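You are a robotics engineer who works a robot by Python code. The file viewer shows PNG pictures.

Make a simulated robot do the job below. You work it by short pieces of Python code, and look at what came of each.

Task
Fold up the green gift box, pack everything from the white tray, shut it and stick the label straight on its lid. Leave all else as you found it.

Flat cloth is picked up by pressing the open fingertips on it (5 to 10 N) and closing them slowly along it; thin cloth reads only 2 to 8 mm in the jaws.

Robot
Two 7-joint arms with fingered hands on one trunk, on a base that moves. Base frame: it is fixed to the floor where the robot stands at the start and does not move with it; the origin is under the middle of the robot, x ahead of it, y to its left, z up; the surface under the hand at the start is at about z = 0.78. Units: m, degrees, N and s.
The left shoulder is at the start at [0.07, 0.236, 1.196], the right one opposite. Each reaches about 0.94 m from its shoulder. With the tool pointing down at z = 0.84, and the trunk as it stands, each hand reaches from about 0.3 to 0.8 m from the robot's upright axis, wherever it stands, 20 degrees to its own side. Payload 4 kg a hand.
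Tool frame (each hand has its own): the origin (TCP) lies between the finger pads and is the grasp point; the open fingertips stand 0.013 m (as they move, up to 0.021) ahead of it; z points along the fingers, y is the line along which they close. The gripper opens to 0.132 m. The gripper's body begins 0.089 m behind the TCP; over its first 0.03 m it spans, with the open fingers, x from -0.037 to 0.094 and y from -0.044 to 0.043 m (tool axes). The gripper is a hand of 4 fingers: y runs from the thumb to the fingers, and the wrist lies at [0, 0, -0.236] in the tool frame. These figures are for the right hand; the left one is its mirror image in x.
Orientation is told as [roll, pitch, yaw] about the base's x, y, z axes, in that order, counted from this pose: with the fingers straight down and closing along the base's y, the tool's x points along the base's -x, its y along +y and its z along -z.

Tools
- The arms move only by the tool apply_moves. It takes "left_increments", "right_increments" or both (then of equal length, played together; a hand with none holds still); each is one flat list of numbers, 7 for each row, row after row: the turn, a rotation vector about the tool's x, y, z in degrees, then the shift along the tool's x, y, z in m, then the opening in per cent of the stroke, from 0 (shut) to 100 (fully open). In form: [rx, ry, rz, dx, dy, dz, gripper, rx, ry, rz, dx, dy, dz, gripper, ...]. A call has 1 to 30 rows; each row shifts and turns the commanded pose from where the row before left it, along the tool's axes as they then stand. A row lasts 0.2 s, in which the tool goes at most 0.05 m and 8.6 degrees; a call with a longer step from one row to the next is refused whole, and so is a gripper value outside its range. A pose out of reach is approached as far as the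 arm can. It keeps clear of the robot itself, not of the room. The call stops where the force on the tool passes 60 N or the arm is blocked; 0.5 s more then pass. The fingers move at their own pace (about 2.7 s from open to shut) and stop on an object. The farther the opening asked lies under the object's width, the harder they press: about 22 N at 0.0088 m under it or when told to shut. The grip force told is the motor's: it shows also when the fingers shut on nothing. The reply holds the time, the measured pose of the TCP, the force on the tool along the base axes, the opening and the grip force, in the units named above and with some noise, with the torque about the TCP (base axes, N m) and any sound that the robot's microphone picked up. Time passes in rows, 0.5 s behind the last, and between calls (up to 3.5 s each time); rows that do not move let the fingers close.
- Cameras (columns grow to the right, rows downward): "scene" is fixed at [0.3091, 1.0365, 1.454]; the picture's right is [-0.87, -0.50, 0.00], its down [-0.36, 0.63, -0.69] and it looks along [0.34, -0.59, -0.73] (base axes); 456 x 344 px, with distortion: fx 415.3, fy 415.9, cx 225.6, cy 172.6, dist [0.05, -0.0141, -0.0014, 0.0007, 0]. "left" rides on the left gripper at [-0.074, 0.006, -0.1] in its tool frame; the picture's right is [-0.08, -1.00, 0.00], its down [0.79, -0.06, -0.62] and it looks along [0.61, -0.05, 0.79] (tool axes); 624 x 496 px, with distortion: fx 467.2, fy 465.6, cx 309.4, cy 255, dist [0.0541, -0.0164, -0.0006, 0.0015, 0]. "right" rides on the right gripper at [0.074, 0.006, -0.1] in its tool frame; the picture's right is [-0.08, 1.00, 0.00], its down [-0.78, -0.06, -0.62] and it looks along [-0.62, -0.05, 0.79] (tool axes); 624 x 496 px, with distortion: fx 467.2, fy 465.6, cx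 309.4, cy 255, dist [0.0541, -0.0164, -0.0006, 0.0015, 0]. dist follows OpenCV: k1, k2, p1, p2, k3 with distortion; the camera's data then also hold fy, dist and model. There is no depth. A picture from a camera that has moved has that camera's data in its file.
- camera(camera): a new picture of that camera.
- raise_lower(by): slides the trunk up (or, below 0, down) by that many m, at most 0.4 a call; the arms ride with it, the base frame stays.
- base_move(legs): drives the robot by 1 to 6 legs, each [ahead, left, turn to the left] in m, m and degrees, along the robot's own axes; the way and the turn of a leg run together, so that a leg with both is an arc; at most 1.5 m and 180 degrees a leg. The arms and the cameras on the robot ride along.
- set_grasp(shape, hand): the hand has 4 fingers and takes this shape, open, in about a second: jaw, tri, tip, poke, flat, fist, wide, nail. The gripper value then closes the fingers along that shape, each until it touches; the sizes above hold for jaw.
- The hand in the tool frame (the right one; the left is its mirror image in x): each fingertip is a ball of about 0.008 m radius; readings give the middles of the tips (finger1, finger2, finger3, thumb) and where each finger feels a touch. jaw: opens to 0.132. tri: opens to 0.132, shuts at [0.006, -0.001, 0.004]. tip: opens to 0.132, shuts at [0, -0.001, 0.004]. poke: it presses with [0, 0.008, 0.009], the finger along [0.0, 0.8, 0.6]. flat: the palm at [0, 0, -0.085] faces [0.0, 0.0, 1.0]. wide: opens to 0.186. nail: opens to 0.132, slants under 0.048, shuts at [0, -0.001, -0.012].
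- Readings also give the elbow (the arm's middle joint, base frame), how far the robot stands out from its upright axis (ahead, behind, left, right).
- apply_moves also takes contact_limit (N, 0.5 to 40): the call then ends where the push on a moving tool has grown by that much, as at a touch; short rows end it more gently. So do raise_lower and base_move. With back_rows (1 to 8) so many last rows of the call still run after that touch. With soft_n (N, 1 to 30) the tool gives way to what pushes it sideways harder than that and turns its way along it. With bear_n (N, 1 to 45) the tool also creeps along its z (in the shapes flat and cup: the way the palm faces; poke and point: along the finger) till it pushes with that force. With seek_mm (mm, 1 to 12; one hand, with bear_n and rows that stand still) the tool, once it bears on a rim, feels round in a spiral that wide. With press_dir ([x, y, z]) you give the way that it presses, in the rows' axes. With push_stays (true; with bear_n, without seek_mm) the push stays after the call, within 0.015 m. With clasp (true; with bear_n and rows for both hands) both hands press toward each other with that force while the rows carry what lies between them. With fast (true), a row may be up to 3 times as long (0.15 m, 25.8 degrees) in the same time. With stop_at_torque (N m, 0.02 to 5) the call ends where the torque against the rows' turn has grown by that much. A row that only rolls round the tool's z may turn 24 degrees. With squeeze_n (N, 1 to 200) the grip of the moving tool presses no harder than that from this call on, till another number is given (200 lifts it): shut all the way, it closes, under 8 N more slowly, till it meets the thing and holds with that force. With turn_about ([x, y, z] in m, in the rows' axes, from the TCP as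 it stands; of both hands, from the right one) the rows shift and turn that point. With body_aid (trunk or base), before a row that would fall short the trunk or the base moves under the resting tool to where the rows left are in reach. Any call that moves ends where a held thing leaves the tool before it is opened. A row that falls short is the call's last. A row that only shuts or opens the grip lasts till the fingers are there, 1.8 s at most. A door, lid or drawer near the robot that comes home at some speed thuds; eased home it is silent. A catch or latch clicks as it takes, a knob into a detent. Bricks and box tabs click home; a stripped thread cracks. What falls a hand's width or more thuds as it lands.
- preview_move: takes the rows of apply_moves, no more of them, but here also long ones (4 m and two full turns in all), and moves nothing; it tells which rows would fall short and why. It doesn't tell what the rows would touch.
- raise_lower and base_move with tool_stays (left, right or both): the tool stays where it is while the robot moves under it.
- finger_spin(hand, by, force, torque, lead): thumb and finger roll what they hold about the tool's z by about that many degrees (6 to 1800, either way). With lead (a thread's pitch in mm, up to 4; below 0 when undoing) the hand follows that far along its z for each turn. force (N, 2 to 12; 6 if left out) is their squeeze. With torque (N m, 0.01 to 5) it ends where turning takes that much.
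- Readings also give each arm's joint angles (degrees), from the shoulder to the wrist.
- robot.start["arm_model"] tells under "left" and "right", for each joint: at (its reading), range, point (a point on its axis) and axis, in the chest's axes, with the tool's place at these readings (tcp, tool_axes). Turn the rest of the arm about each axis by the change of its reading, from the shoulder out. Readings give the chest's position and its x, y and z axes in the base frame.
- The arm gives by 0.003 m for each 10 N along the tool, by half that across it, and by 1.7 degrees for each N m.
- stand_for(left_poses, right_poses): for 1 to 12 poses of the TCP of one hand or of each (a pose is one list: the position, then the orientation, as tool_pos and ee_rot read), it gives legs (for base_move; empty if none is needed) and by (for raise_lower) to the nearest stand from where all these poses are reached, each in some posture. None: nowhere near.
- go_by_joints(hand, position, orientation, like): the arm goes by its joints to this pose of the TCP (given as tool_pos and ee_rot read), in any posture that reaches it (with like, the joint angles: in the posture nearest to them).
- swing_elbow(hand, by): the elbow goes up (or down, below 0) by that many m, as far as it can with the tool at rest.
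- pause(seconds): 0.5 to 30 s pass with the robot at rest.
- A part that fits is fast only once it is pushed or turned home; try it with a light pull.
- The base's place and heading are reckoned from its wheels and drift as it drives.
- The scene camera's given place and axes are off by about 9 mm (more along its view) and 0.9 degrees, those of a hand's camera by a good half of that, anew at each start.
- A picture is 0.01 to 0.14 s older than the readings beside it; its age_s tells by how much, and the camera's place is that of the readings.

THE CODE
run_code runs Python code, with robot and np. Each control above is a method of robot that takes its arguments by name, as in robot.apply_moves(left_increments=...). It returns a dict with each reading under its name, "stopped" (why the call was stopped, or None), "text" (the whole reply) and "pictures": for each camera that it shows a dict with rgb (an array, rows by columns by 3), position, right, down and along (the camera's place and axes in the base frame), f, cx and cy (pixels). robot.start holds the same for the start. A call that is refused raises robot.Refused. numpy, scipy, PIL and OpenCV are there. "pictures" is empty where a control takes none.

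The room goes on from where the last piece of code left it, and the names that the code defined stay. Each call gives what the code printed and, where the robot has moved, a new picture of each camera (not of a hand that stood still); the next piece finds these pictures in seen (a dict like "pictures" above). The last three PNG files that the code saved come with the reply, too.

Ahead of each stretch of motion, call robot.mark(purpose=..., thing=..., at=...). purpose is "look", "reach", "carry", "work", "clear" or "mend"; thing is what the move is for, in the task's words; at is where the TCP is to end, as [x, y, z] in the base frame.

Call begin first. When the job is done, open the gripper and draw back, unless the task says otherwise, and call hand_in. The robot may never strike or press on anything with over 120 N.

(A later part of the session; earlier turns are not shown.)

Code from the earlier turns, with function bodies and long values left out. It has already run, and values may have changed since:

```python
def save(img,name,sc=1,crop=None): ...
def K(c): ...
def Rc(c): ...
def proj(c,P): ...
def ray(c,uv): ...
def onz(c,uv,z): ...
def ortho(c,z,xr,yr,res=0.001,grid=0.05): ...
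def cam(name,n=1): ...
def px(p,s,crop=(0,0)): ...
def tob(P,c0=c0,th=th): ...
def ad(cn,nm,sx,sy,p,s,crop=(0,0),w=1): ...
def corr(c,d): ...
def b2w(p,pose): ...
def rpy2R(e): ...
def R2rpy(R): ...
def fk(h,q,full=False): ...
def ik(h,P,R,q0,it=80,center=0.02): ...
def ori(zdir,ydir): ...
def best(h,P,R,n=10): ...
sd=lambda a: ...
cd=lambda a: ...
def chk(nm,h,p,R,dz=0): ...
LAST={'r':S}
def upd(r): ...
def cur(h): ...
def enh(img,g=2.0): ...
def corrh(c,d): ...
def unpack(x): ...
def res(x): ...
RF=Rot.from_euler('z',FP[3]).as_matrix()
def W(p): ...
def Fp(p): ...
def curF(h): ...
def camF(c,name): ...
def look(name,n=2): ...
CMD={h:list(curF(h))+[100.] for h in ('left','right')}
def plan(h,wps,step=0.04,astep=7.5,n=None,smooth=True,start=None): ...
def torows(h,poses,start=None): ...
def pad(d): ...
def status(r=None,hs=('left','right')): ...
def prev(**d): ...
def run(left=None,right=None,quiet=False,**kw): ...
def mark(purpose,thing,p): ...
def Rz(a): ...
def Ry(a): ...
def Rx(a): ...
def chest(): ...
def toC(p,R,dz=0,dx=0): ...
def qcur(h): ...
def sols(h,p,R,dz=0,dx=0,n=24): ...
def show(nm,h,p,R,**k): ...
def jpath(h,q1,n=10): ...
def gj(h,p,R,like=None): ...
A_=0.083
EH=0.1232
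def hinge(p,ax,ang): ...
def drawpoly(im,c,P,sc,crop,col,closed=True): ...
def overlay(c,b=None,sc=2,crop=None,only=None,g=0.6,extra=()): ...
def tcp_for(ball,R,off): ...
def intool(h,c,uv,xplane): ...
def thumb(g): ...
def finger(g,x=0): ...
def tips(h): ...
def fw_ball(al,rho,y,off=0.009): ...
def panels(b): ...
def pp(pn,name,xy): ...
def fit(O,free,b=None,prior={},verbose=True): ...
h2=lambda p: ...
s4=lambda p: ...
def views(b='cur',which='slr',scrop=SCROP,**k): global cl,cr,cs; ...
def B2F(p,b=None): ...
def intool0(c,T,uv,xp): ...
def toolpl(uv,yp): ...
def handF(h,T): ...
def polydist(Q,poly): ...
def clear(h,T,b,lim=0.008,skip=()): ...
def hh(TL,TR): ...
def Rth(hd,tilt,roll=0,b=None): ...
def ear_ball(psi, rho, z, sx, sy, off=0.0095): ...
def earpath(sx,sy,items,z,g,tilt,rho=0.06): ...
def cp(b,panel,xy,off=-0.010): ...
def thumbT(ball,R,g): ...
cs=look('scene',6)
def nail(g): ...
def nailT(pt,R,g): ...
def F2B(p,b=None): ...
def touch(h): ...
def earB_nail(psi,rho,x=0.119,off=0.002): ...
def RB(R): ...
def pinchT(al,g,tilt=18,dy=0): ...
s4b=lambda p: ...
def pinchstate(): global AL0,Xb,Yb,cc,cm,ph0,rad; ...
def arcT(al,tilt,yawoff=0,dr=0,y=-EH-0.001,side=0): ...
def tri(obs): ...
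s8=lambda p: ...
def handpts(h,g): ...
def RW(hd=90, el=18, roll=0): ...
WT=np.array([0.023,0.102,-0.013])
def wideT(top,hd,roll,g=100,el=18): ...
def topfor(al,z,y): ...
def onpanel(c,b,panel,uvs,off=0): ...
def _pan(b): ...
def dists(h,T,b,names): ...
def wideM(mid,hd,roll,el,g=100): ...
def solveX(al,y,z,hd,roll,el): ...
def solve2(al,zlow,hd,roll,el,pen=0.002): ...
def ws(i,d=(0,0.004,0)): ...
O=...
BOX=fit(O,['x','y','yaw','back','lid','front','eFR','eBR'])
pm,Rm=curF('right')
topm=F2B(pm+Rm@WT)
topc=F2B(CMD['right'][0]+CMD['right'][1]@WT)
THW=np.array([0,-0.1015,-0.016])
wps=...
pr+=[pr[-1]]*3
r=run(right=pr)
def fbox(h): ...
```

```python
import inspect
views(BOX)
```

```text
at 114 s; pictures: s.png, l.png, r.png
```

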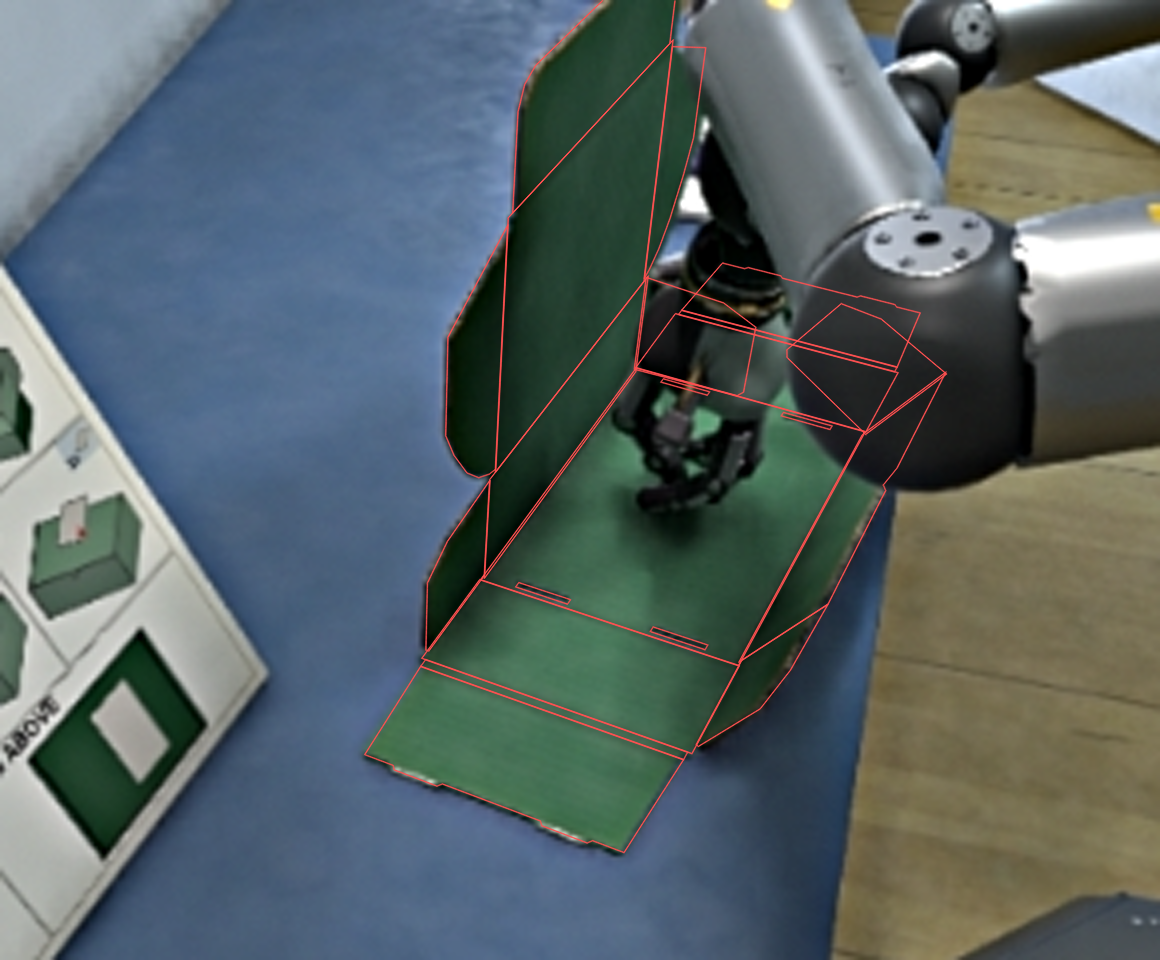

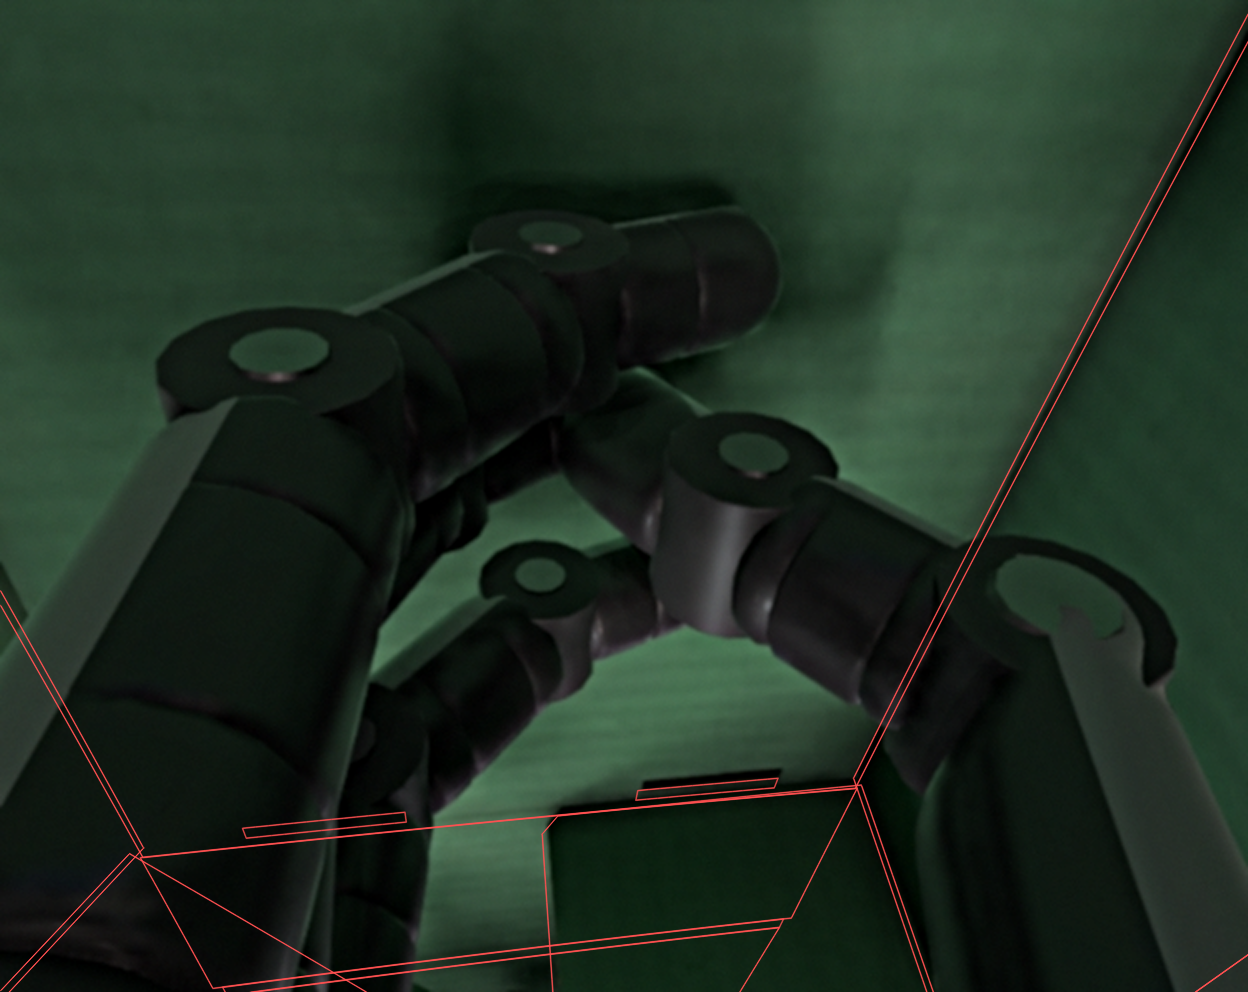

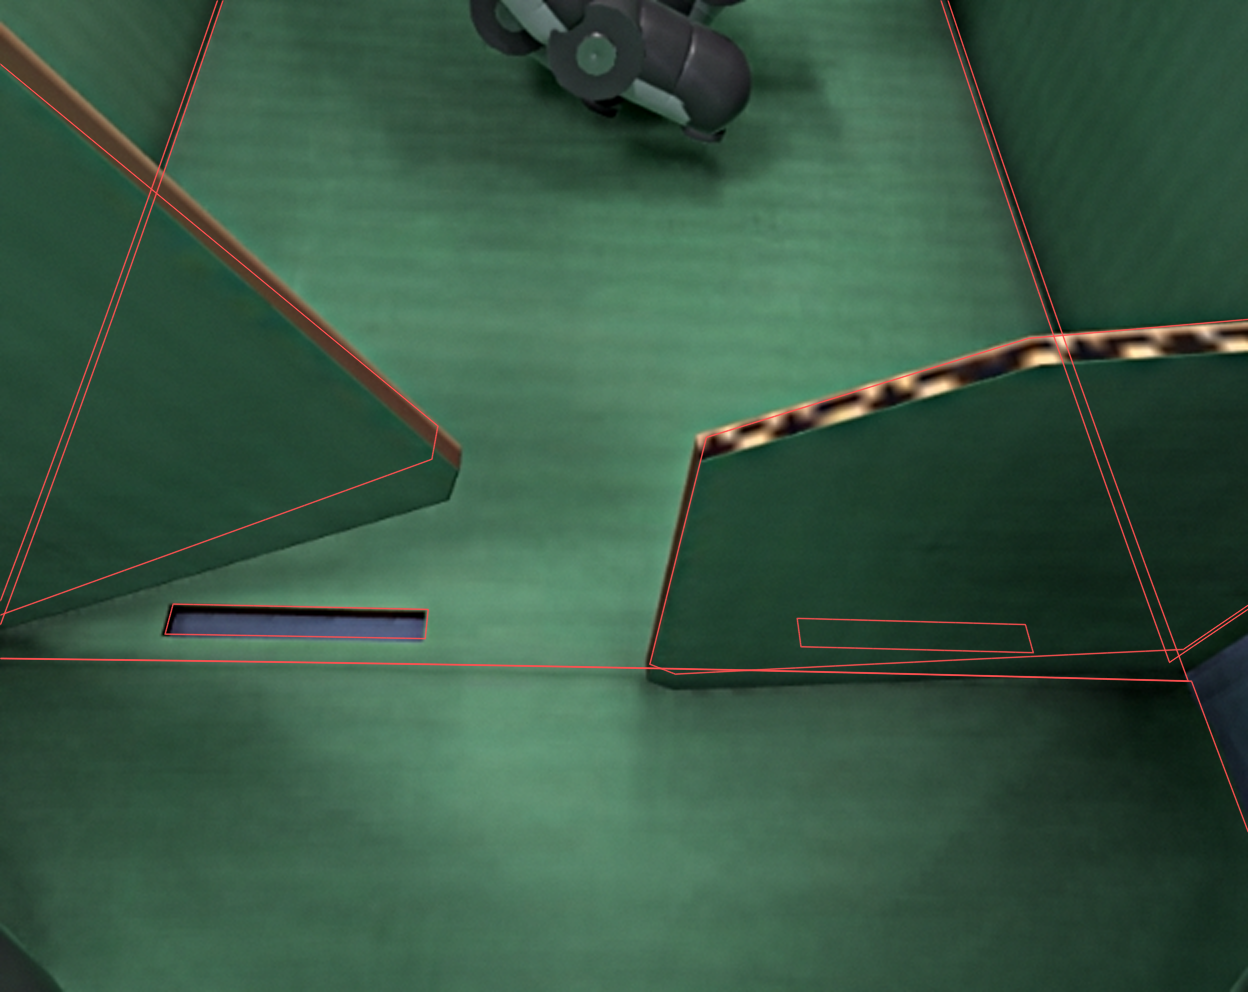

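```python
def wy(g): return 0.102-0.00095*(100-g)
def wideG(top,hd,roll,g,el=21):
    R=RW(hd,el,roll); return (tcp_for(B2F(top),R,np.array([0.023,wy(g),-0.013])),R,g)
def wtips(T):
    p,R,g=T; return F2B(np.array([p+R@np.array(v) for v in ([0.023,wy(g),-0.013],[0,wy(g),-0.013],[-0.023,wy(g),-0.013],[0,-wy(g)-0.001,-0.015])])).round(4)
print(F2B(tips('right')).round(4))
print(wtips(CMD['right']))
P1=[wideG((0.0942,-0.1060,0.065),90.5,8.5,100,21),
    wideG((0.0942,-0.1050,0.065),90.4,7,100,20.5),
    wideG((0.0942,-0.1040,0.065),90.3,5.5,100,20),
    wideG((0.0942,-0.1030,0.065),90.2,4,98,19.5),
    wideG((0.0940,-0.1025,0.0645),90.1,2.7,96,19),
    wideG((0.0937,-0.1020,0.064),90,1.5,94,18.5),
    wideG((0.0935,-0.1020,0.0635),90,0.5,92,18),
    wideG((0.0932,-0.1020,0.063),90,0,90,18)]
for T in P1:
    t=wtips(T); v=t[3,[0,2]]-[-0.083,0]; r=np.linalg.norm(v); a=np.degrees(np.arctan2(v[1],-v[0])+np.arcsin(0.010/r))
    print(t[3],t[2],'r %.3f a %.1f'%(r,a),clear('right',T,dict(BOX,front=a),0.004),hh(CMD['left'],T))
prev(right=P1)
```

```text
[[ 0.0946 -0.1106  0.0655]
 [ 0.099  -0.1193  0.0452]
 [ 0.1025 -0.1269  0.0236]
 [-0.1036 -0.1212  0.011 ]]
[[ 0.0942 -0.107   0.065 ]
 [ 0.098  -0.1152  0.0439]
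 [ 0.1018 -0.1234  0.0227]
 [-0.104  -0.1188  0.009 ]]
[-0.1054 -0.1179  0.0142] [ 0.1007 -0.1224  0.0225] r 0.027 a 54.5 ['front:thdist -6o', 'back:f1mid -5o', 'lid:f1dist 1o', 'eFR:thdist -6o', 'eBR:f1mid -5o', 'dR:f1mid -1o'] thprox-f1tip 103
[-0.1067 -0.1163  0.0193] [ 0.0996 -0.1211  0.0222] r 0.031 a 58.3 ['front:thdist -7o', 'back:f1mid -6o', 'lid:f1dist 0o', 'eFR:thdist -7o', 'eBR:f1mid -6o', 'dR:f1mid -2o'] thprox-f1tip 103
[-0.1078 -0.1148  0.0245] [ 0.0984 -0.1197  0.022 ] r 0.035 a 61.3 ['front:thdist -9o', 'back:f1mid -6o', 'lid:f1dist -0o', 'eFR:thdist -9o', 'eBR:f1mid -6o', 'dR:f1mid -2o'] thprox-f1tip 102
[-0.105  -0.1133  0.03  ] [ 0.0973 -0.1183  0.0217] r 0.037 a 69.3 ['front:thdist -8o', 'back:f1mid -6o', 'lid:f1dist 0o', 'eFR:thdist -8o', 'eBR:f1mid -6o', 'dR:f1mid -3o'] f3prox-thtip 100
[-0.1022 -0.1122  0.0341] [ 0.0961 -0.1175  0.0211] r 0.039 a 75.4 ['front:thdist -8o', 'back:f1mid -5o', 'lid:f1mid 1o', 'eFR:thdist -8o', 'eBR:f1mid -5o', 'dR:f1mid -2o'] f3prox-thtip 97
[-0.0993 -0.1112  0.0378] [ 0.0948 -0.1166  0.0204] r 0.041 a 80.7 ['front:thdist -8o', 'back:f1mid -4o', 'lid:f1mid 1o', 'eFR:thdist -8o', 'eBR:f1mid -4o', 'dR:f1mid -2o'] f3prox-thtip 94
[-0.0961 -0.111   0.0406] [ 0.0939 -0.1162  0.0198] r 0.043 a 85.7 ['front:thdist -7o', 'back:f1mid -3o', 'lid:f1mid 2o', 'eFR:thdist -7o', 'eBR:f1mid -3o', 'dR:f1mid -1o'] f3prox-thtip 91
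[-0.0928 -0.111   0.0417] [ 0.0932 -0.1162  0.0193] r 0.043 a 90.3 ['front:thdist -5o', 'back:f1mid -2o', 'lid:f1mid 3o', 'eFR:thdist -5o', 'eBR:f1mid -2o', 'dR:f1mid -1o'] f3prox-thtip 89
8 rows: every row is in reach
right fingertips at the last pose, as now bent (base frame): [[0.712, 0.145, 0.845], [0.712, 0.138, 0.823], [0.714, 0.131, 0.801], [0.508, 0.12, 0.822]]
at 114 s; pictures: scene
```

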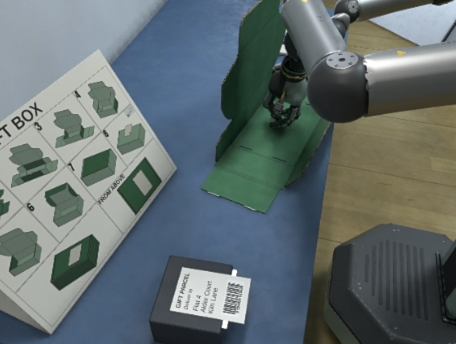

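```python
P1=[wideG((0.0942,-0.1065,0.0645),90.5,8.5,100,21),
    wideG((0.0944,-0.1060,0.064),90.4,7,100,20.5),
    wideG((0.0946,-0.1055,0.063),90.3,5.5,100,20),
    wideG((0.0948,-0.1050,0.062),90.2,4,100,19.5),
    wideG((0.0950,-0.1045,0.061),90.1,2.7,100,19),
    wideG((0.0952,-0.1040,0.0605),90,1.3,98,18.5),
    wideG((0.0950,-0.1040,0.060),90,0,96,18)]
mark('work','front and back walls of the gift box',P1[-1][0])
r=run(right=P1,contact_limit=14,squeeze_n=14)
print(F2B(tips('right')).round(4),fbox('right'),fbox('left'))
views(BOX,'sr')
```

```text
left p [0.0008 0.0037 0.0157] err [ 0.0006 -0.0003 -0.0016] 0.1deg F [-4.1  5.2 20.1] w 0.0003 gf 22.0 q [77, 19, -87, 95, -80, -18, -27]
right p [-0.0316 -0.0953  0.0362] err [-0.0018 -0.0032  0.0021] 1.4deg F [ 1.5 -8.7  0.8] w 0.1836 gf 5.1 q [17, 51, -36, 102, -43, 22, 122]
t 116.3 stopped None ['left_touch: [-, [-0.0036, 0.008, 0.0098], -, -]', 'right_touch: [[0.0253, 0.0884, -0.027], [0.0009, 0.0878, -0.0196], -, [0.002, -0.0892, -0.0211]]', "right joints allow a turn about the tool's z of: [60.0, -310.0]"]
[[ 0.0988 -0.1106  0.0637]
 [ 0.0957 -0.1139  0.0411]
 [ 0.0953 -0.1209  0.0193]
 [-0.1057 -0.1159  0.0387]] [ 3.1 -8.2  0.8] [-5.   4.4 20.1]
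at 116 s; pictures: scene, right, s.png, r.png
```

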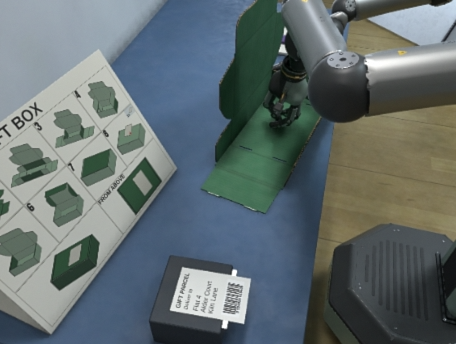

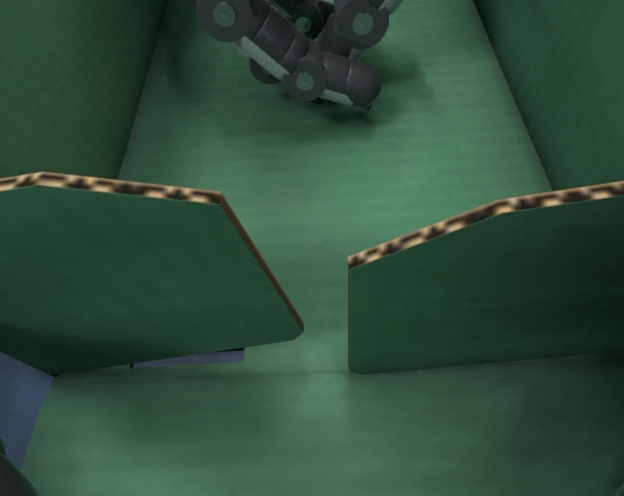

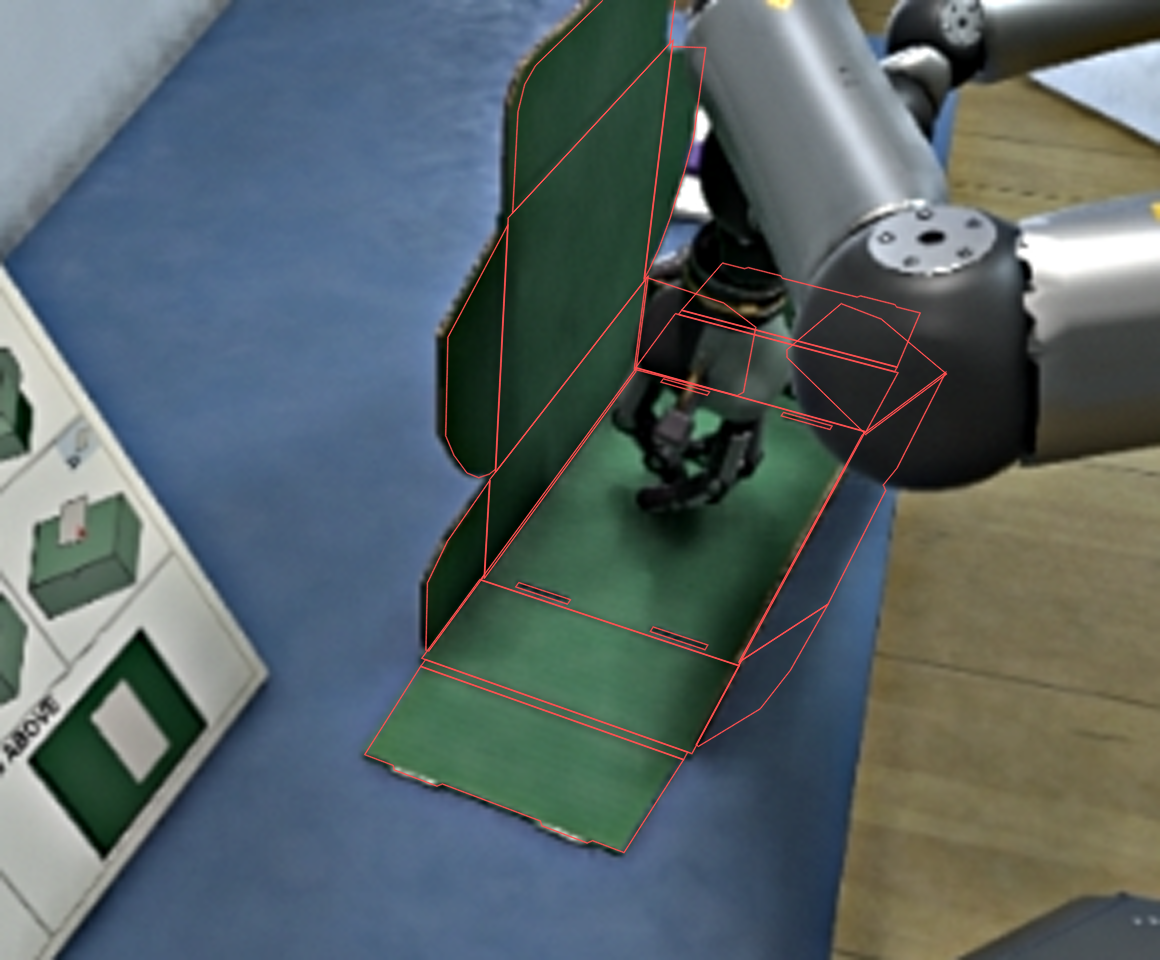

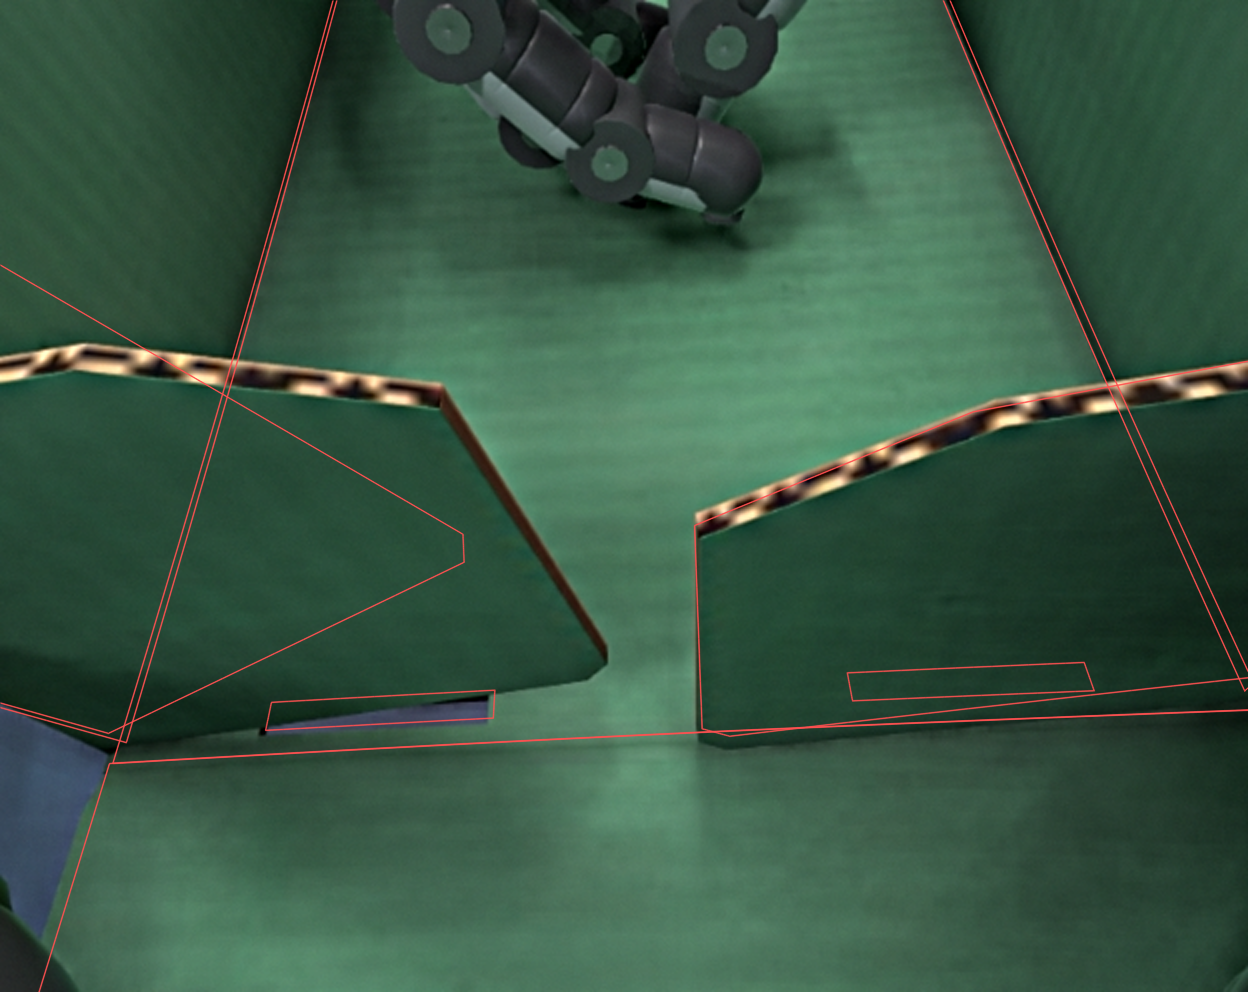

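```python
p,R,g=CMD['right']; Xb=Rz(BOX['yaw'])[:,0]; Yb=Rz(BOX['yaw'])[:,1]
P2=[(p+Xb*0.0008,R,94),(p+Xb*0.0016,R,92),(p+Xb*0.002,R,89),(p+Xb*0.002,R,86),(p+Xb*0.002,R,86),(p+Xb*0.002,R,86)]
r=run(right=P2,squeeze_n=14)
print(F2B(tips('right')).round(4),fbox('right'),fbox('left'))
views(dict(BOX,front=90,back=90),'sr')
```

```text
left p [0.0008 0.0037 0.0158] err [ 0.0006 -0.0003 -0.0015] 0.1deg F [-3.7  5.4 21. ] w 0.0003 gf 22.0 q [77, 19, -87, 95, -80, -18, -27]
right p [-0.0297 -0.0962  0.035 ] err [-0.0019 -0.0037  0.0009] 1.2deg F [-0.1 -7.4  1. ] w 0.1823 gf 4.9 q [18, 51, -36, 101, -44, 22, 122]
t 118.0 stopped None ['left_mean force: [-5.48, 4.0, 20.39]', 'left_touch: [-, [-0.0025, 0.0082, 0.01], -, -]', 'right_mean force: [2.46, -7.88, 0.64]', 'right_touch: [[0.0239, 0.0857, -0.0279], [0.001, 0.0857, -0.0194], -, [0.002, -0.0885, -0.0222]]', "right joints allow a turn about the tool's z of: [60.0, -310.0]"]
[[ 0.0991 -0.1092  0.0624]
 [ 0.0967 -0.1135  0.0393]
 [ 0.0966 -0.1207  0.0176]
 [-0.1035 -0.1156  0.0377]] [ 1.9 -8.   0.6] [-5.2  4.4 20.4]
at 118 s; pictures: scene, s.png, r.png
```

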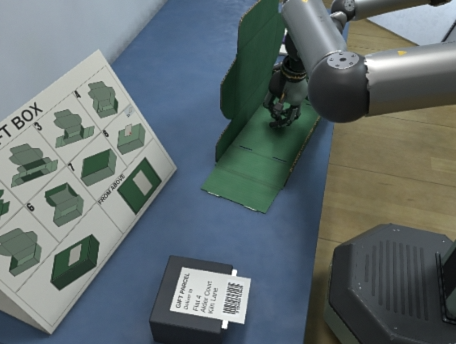

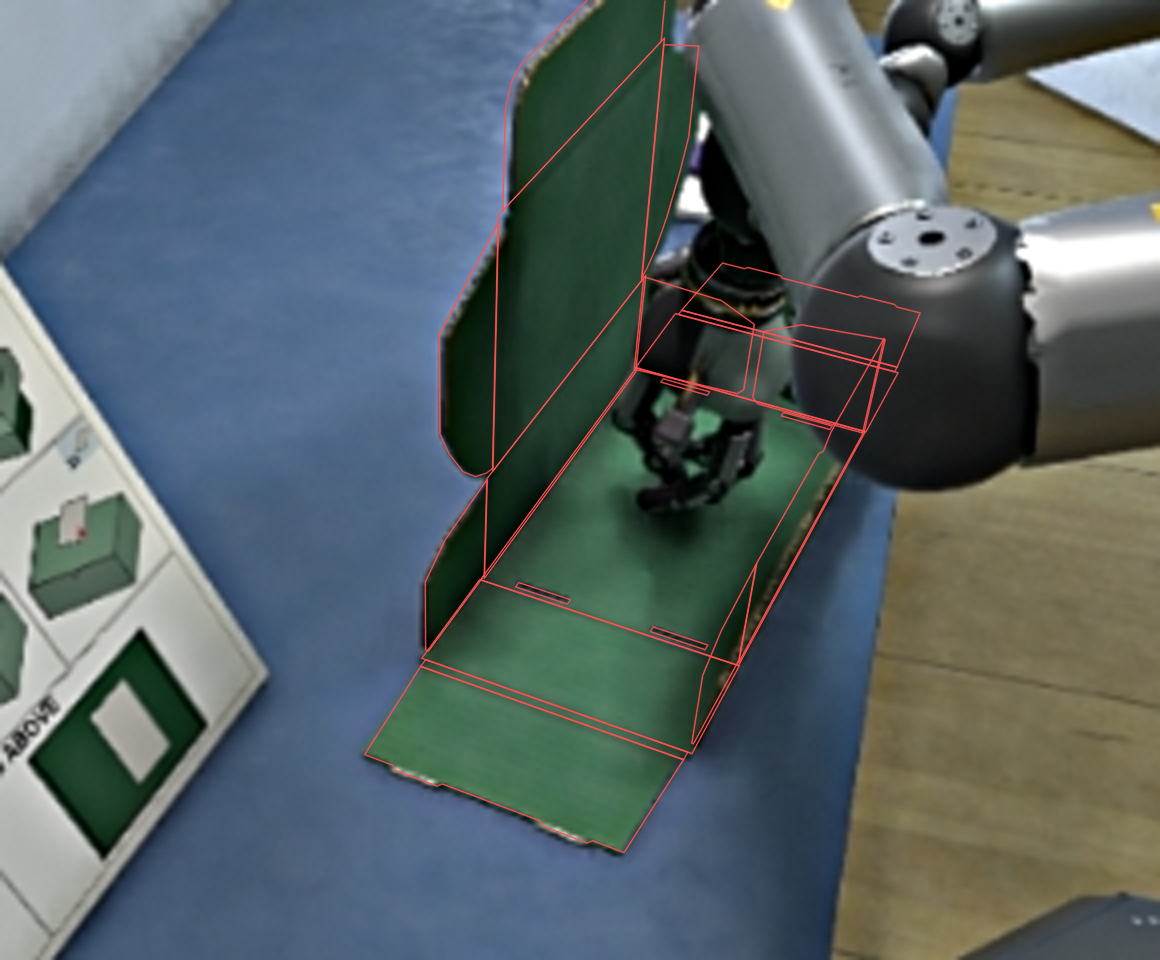

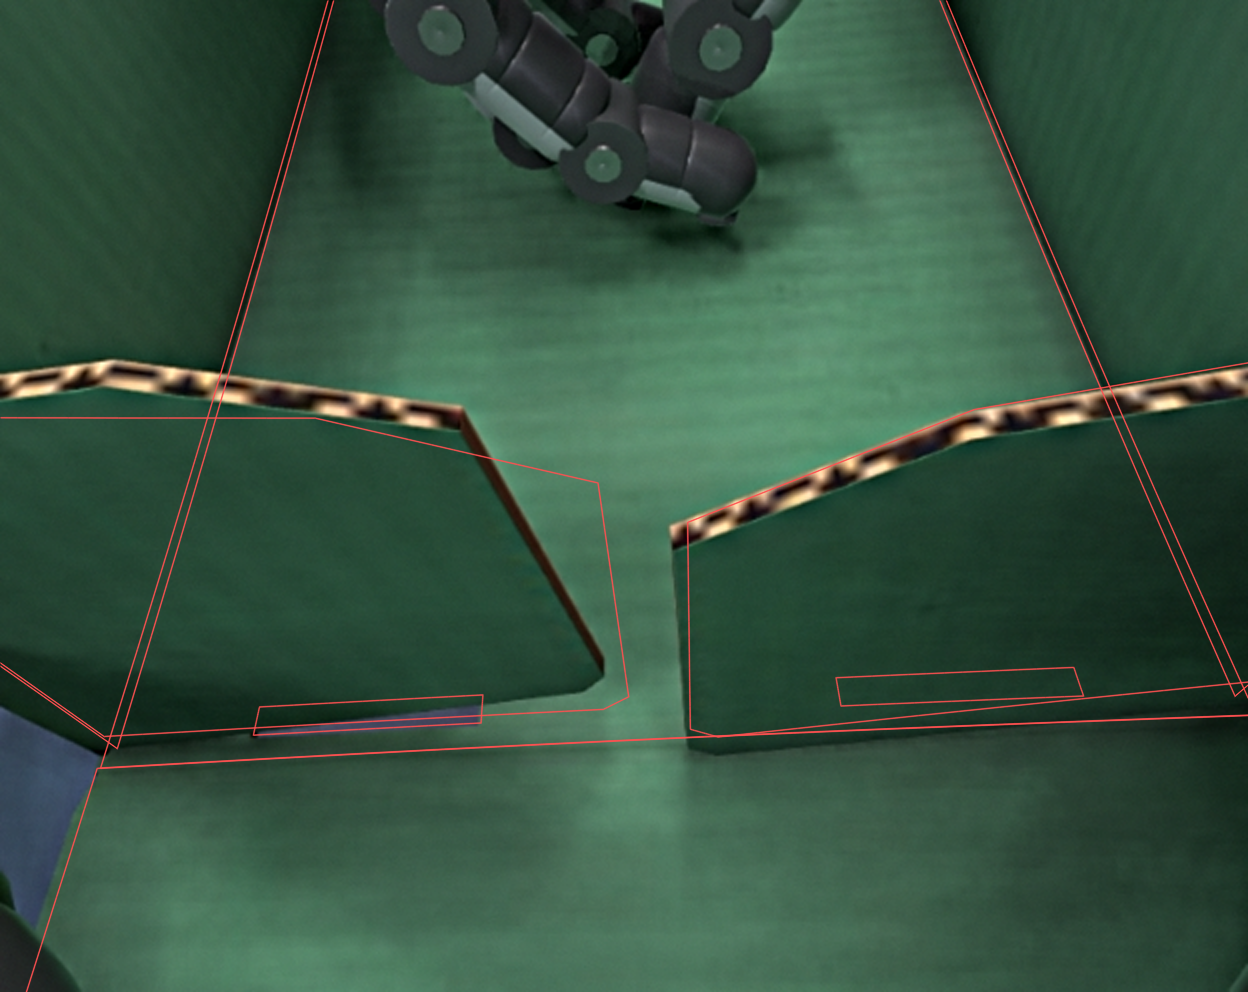

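```python
p,R,g=CMD['right']
P2=[(p-Yb*0.0015,R,84),(p-Yb*0.003,R,82),(p-Yb*0.003,R,80),(p-Yb*0.003,R,80),(p-Yb*0.003,R,80),(p-Yb*0.003,R,80)]
r=run(right=P2,squeeze_n=16)
print(F2B(tips('right')).round(4),fbox('right'),fbox('left'),r['right_fingertips'],r['right_wrist_torque'])
views(dict(BOX,front=90,back=90),'r')
```

```text
left p [0.0009 0.0037 0.0158] err [ 0.0007 -0.0003 -0.0015] 0.1deg F [-5.   4.2 21.3] w 0.0003 gf 22.0 q [77, 19, -87, 95, -80, -18, -27]
right p [-0.0286 -0.0961  0.0348] err [-0.0002 -0.0007  0.0007] 1.0deg F [ 1.6 -3.5  0.1] w 0.1813 gf 4.9 q [18, 51, -36, 101, -44, 23, 122]
t 119.4 stopped None ['left_mean force: [-5.36, 3.48, 20.7]', 'left_touch: [-, [-0.0034, 0.0079, 0.0098], -, -]', 'right_mean force: [1.91, -3.42, 0.35]', 'right_touch: [[0.0241, 0.0834, -0.0271], [0.0014, 0.0844, -0.0198], -, [0.0016, -0.0885, -0.0194]]', "right joints allow a turn about the tool's z of: [60.0, -310.0]"]
[[ 0.0983 -0.1066  0.0617]
 [ 0.0955 -0.1117  0.0387]
 [ 0.0978 -0.1199  0.0172]
 [-0.1015 -0.1149  0.0376]] [ 1.7 -3.5  0.4] [-5.1  3.8 20.7] [[0.0234, 0.0998, -0.011], [0.0, 0.0968, -0.0089], [-0.023, 0.0989, -0.0103], [0.0, -0.1002, -0.0138]] [0.09, 0.01, -0.32]
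at 119 s; pictures: scene, r.png
```

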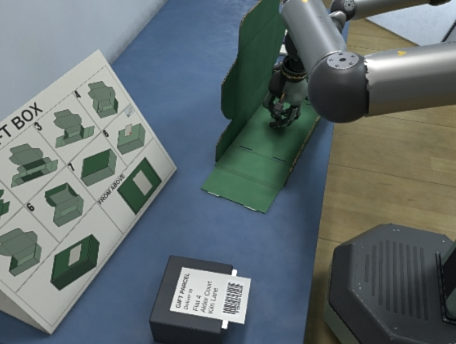

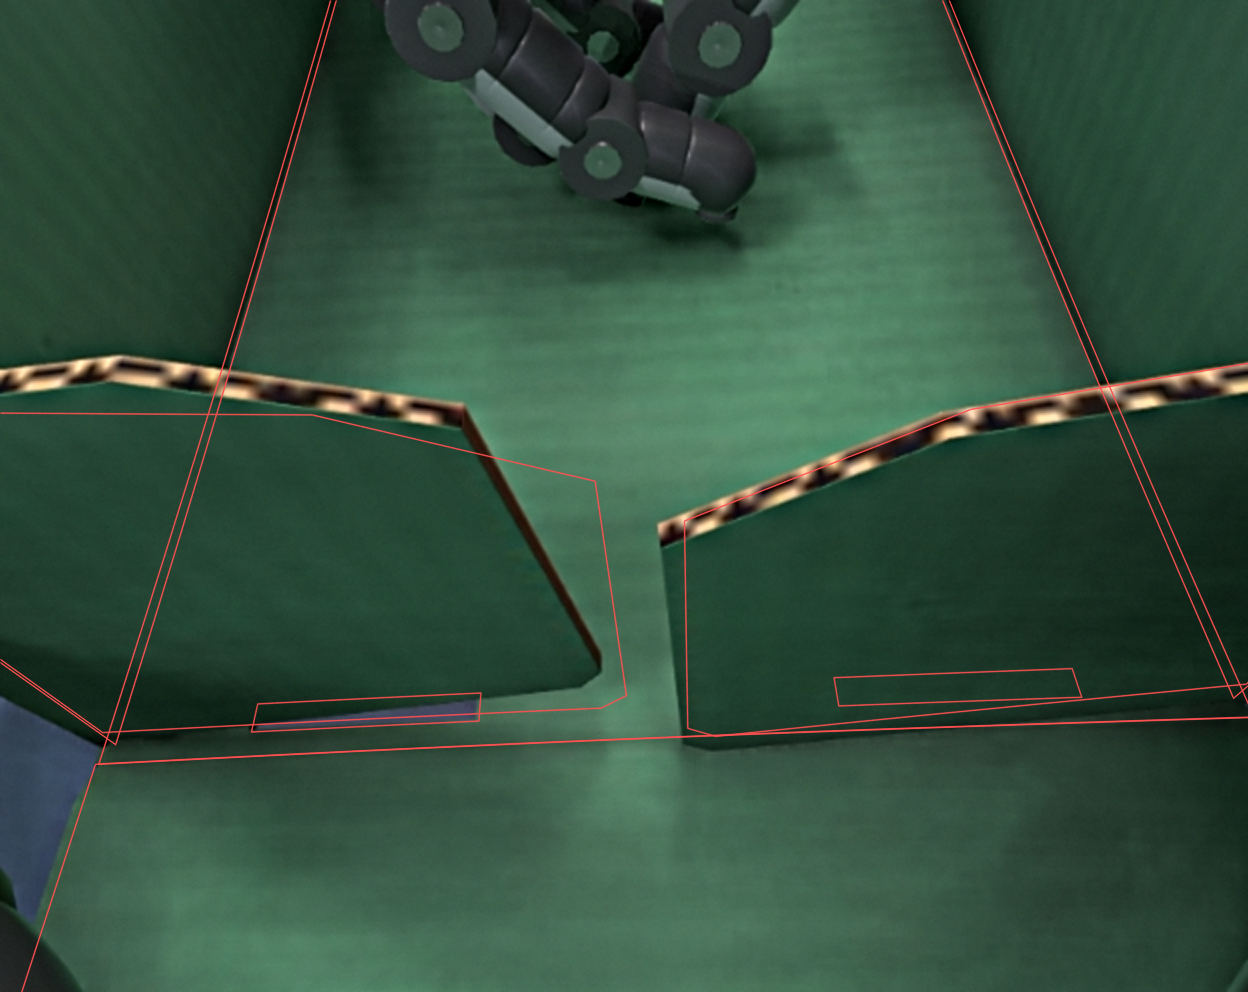

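```python
p,R,g=CMD['right']
mark('mend','grip on front and back walls of the gift box',p)
r=run(right=[(p,R,100),(p,R,100)],squeeze_n=200)
print(r['right_fingertips'])
r=run(right=[(p,R,0)]*4,squeeze_n=16)
print(F2B(tips('right')).round(4),fbox('right'),fbox('left'),r['right_fingertips'],r['right_wrist_torque'])
views(dict(BOX,front=90,back=90),'r')
```

```text
left p [0.0009 0.0037 0.0158] err [ 0.0007 -0.0003 -0.0015] 0.1deg F [-4.2  4.5 19.1] w 0.0003 gf 21.7 q [77, 19, -87, 95, -80, -18, -27]
right p [-0.0283 -0.0961  0.0348] err [ 0.0002 -0.0007  0.0007] 0.9deg F [ 1.  -3.4  0.4] w 0.1849 gf 0.0 q [18, 51, -36, 101, -44, 23, 122]
t 120.3 stopped None ['left_mean force: [-5.71, 3.28, 20.44]', 'left_touch: [-, [-0.0025, 0.0078, 0.0097], -, -]', 'right_mean force: [2.09, -3.12, 0.52]', 'right_touch: [[0.0238, 0.0846, -0.0265], -, -, -]', "right joints allow a turn about the tool's z of: [60.0, -310.0]"]
[[0.023, 0.1014, -0.0114], [-0.0005, 0.0993, -0.0116], [-0.0224, 0.0996, -0.0108], [0.0004, -0.1024, -0.0161]]
left p [0.0009 0.0037 0.0158] err [ 0.0007 -0.0003 -0.0015] 0.1deg F [-4.6  3.8 19.8] w 0.0003 gf 22.3 q [77, 19, -87, 95, -80, -18, -27]
right p [-0.0284 -0.0965  0.0349] err [ 0.     -0.0012  0.0008] 0.8deg F [ 1.1 -4.7 -0.5] w 0.1806 gf 4.6 q [18, 51, -36, 101, -44, 23, 122]
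t 121.7 stopped None ['left_mean force: [-5.53, 3.56, 20.51]', 'left_touch: [-, [-0.0026, 0.0085, 0.0103], -, -]', 'right_mean force: [2.53, -3.58, 0.22]', 'right_touch: [[0.0238, 0.0832, -0.0266], [0.0007, 0.0845, -0.0194], [-0.0223, 0.085, -0.0124], [0.0026, -0.0901, -0.0186]]', "right joints allow a turn about the tool's z of: [60.0, -310.0]"]
[[ 0.1001 -0.1071  0.0615]
 [ 0.0963 -0.1126  0.0392]
 [ 0.0921 -0.1166  0.0166]
 [-0.1021 -0.1171  0.0386]] [ 2.3 -3.7  0.2] [-5.3  3.9 20.5] [[0.023, 0.1014, -0.0114], [0.0001, 0.0973, -0.0099], [-0.0226, 0.0929, -0.0068], [0.0003, -0.1011, -0.0154]] [0.09, 0.04, -0.1]
at 122 s; pictures: scene, r.png
```

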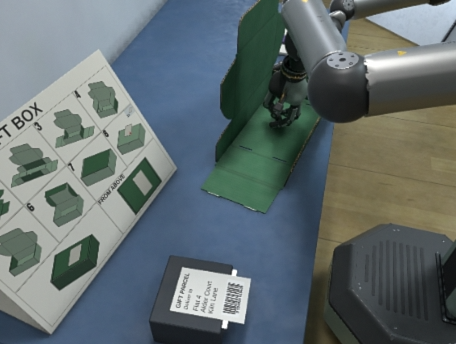

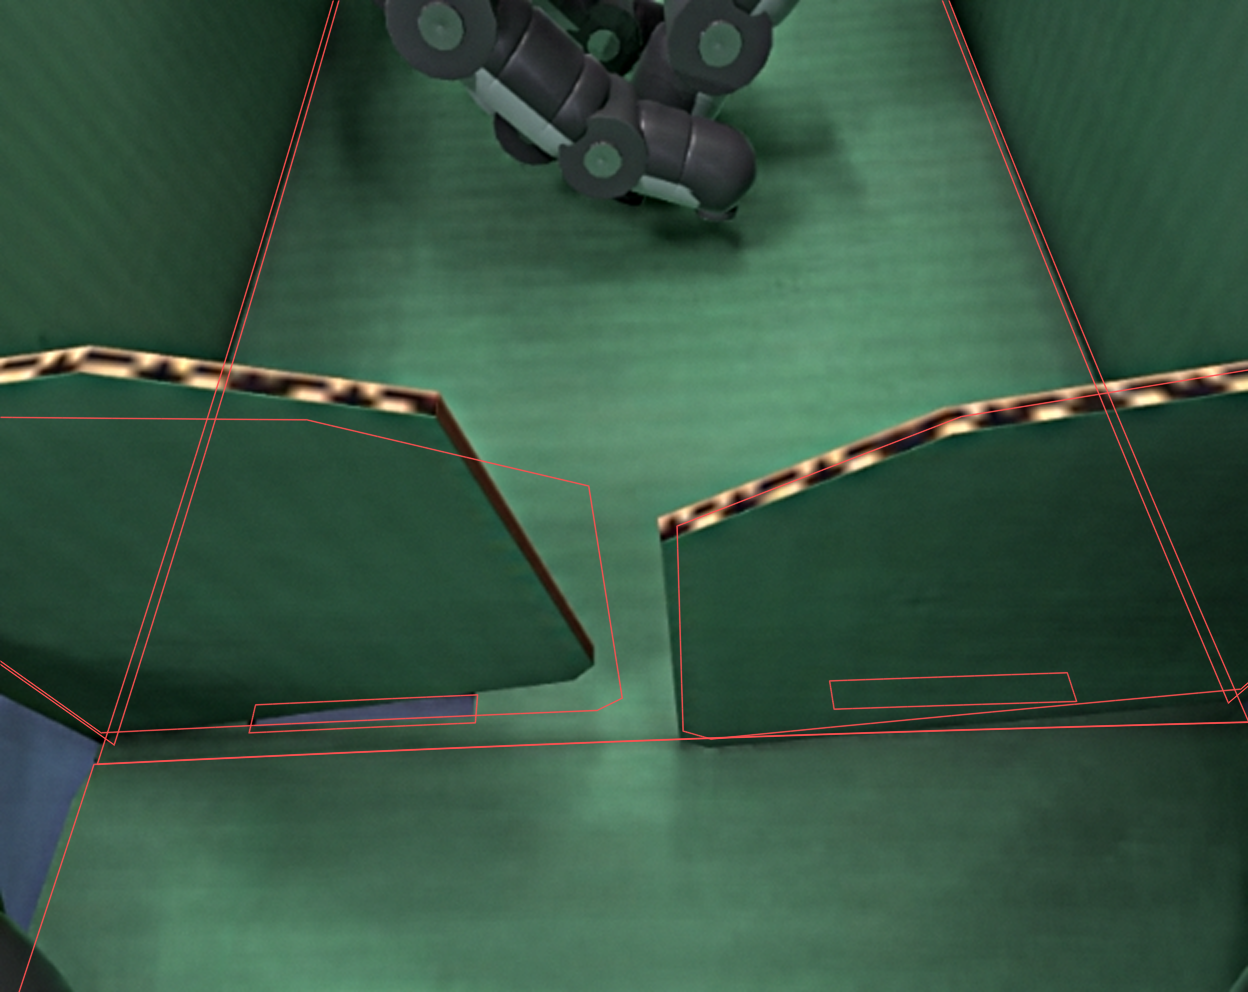

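```python
p,R,g=CMD['right']
r=run(right=[(p,R,97)],squeeze_n=200,quiet=True)
print(r['right_fingertips'],r['right_width'],r['right_grasp_force'],r['right_touch'])
r=run(right=[(p,R,0)]*3,quiet=True)
print(r['right_fingertips'],r['right_width'],r['right_grasp_force'],r['right_touch'],fbox('right'))
views(dict(BOX,front=90,back=90),'r')
```

```text
[[0.0231, 0.0994, -0.0108], [0.0001, 0.0973, -0.0099], [-0.0226, 0.0929, -0.0068], [0.0, -0.1014, -0.0161]] 0.1797 0.1 [[0.0246, 0.0846, -0.0258], None, None, [0.0021, -0.0914, -0.019]]
[[0.0233, 0.0965, -0.0082], [-0.0005, 0.0964, -0.008], [-0.0235, 0.0918, -0.0065], [-0.0006, -0.0989, -0.013]] 0.1771 5.0 [[0.0234, 0.0828, -0.0261], None, [-0.0217, 0.0829, -0.0112], [0.0005, -0.0879, -0.0178]] [ 2.3 -2.9  0.1]
at 124 s; pictures: scene, right, r.png
```

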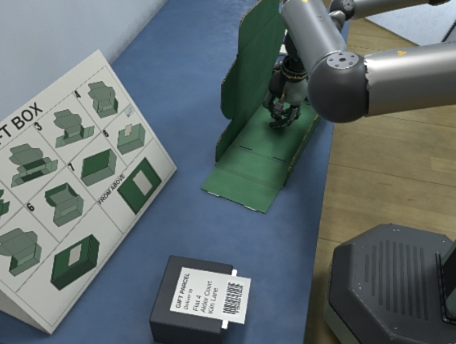

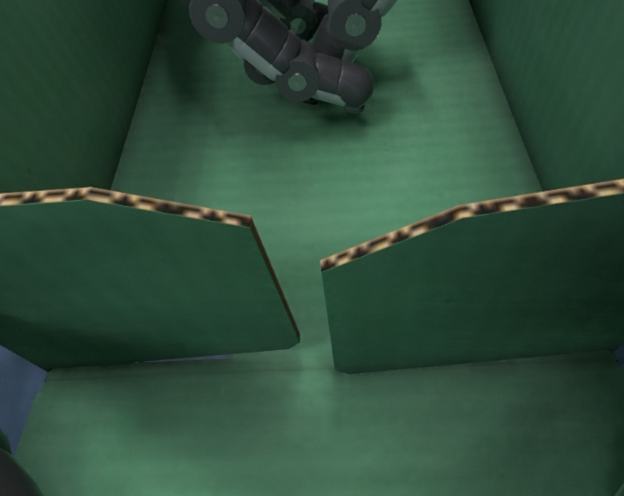

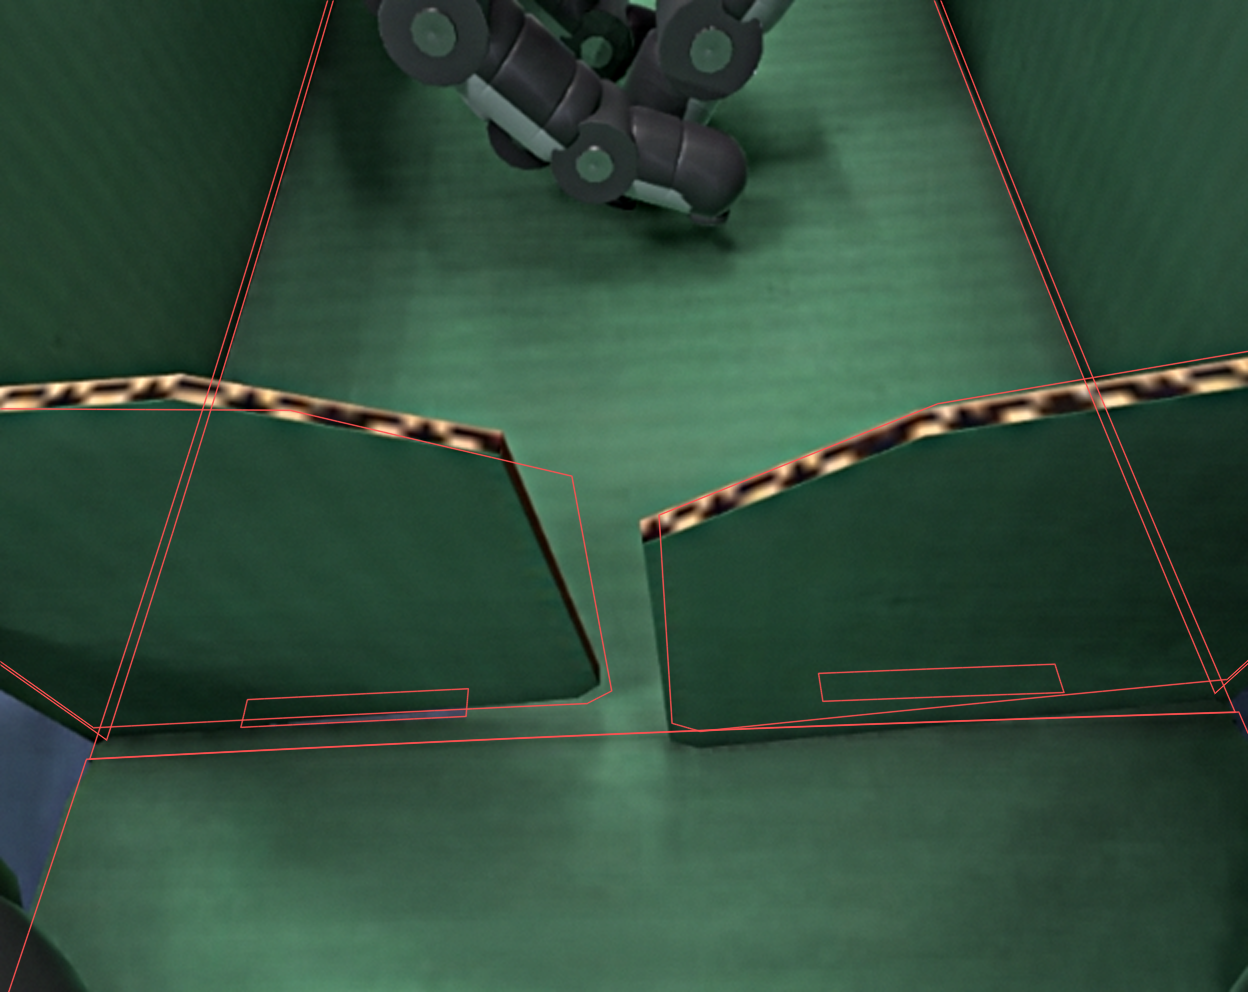

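```python
for k in range(2):
    p,R,g=CMD['right']; g1=LAST['r']['right_width']/0.186*100
    r=run(right=[(p+Xb*0.0007,R,g1)]+[(p+Xb*0.0007,R,0)]*3,quiet=True)
    print(r['right_fingertips'],r['right_width'],r['right_grasp_force'],r['right_touch'],fbox('right'))
    if r['right_grasp_force']>9: break
views(dict(BOX,front=90,back=90),'r')
```

```text
[[0.0233, 0.0965, -0.0082], [-0.0001, 0.0933, -0.0068], [-0.0227, 0.0914, -0.0064], [0.0001, -0.0963, -0.0118]] 0.1749 6.9 [[0.0244, 0.0823, -0.0253], [0.0001, 0.0834, -0.0191], [-0.023, 0.0828, -0.0113], [0.0003, -0.0855, -0.0184]] [ 5.3 -3.8  1.4]
[[0.0229, 0.093, -0.0073], [-0.0003, 0.0911, -0.0062], [-0.0234, 0.0887, -0.0042], [-0.0002, -0.0929, -0.0089]] 0.1706 21.7 [[0.0242, 0.0811, -0.0252], [0.0002, 0.0815, -0.0172], [-0.0225, 0.0819, -0.0098], [-0.0003, -0.0839, -0.0169]] [ 5.9 -5.9  1.9]
at 128 s; pictures: scene, right, r.png
```

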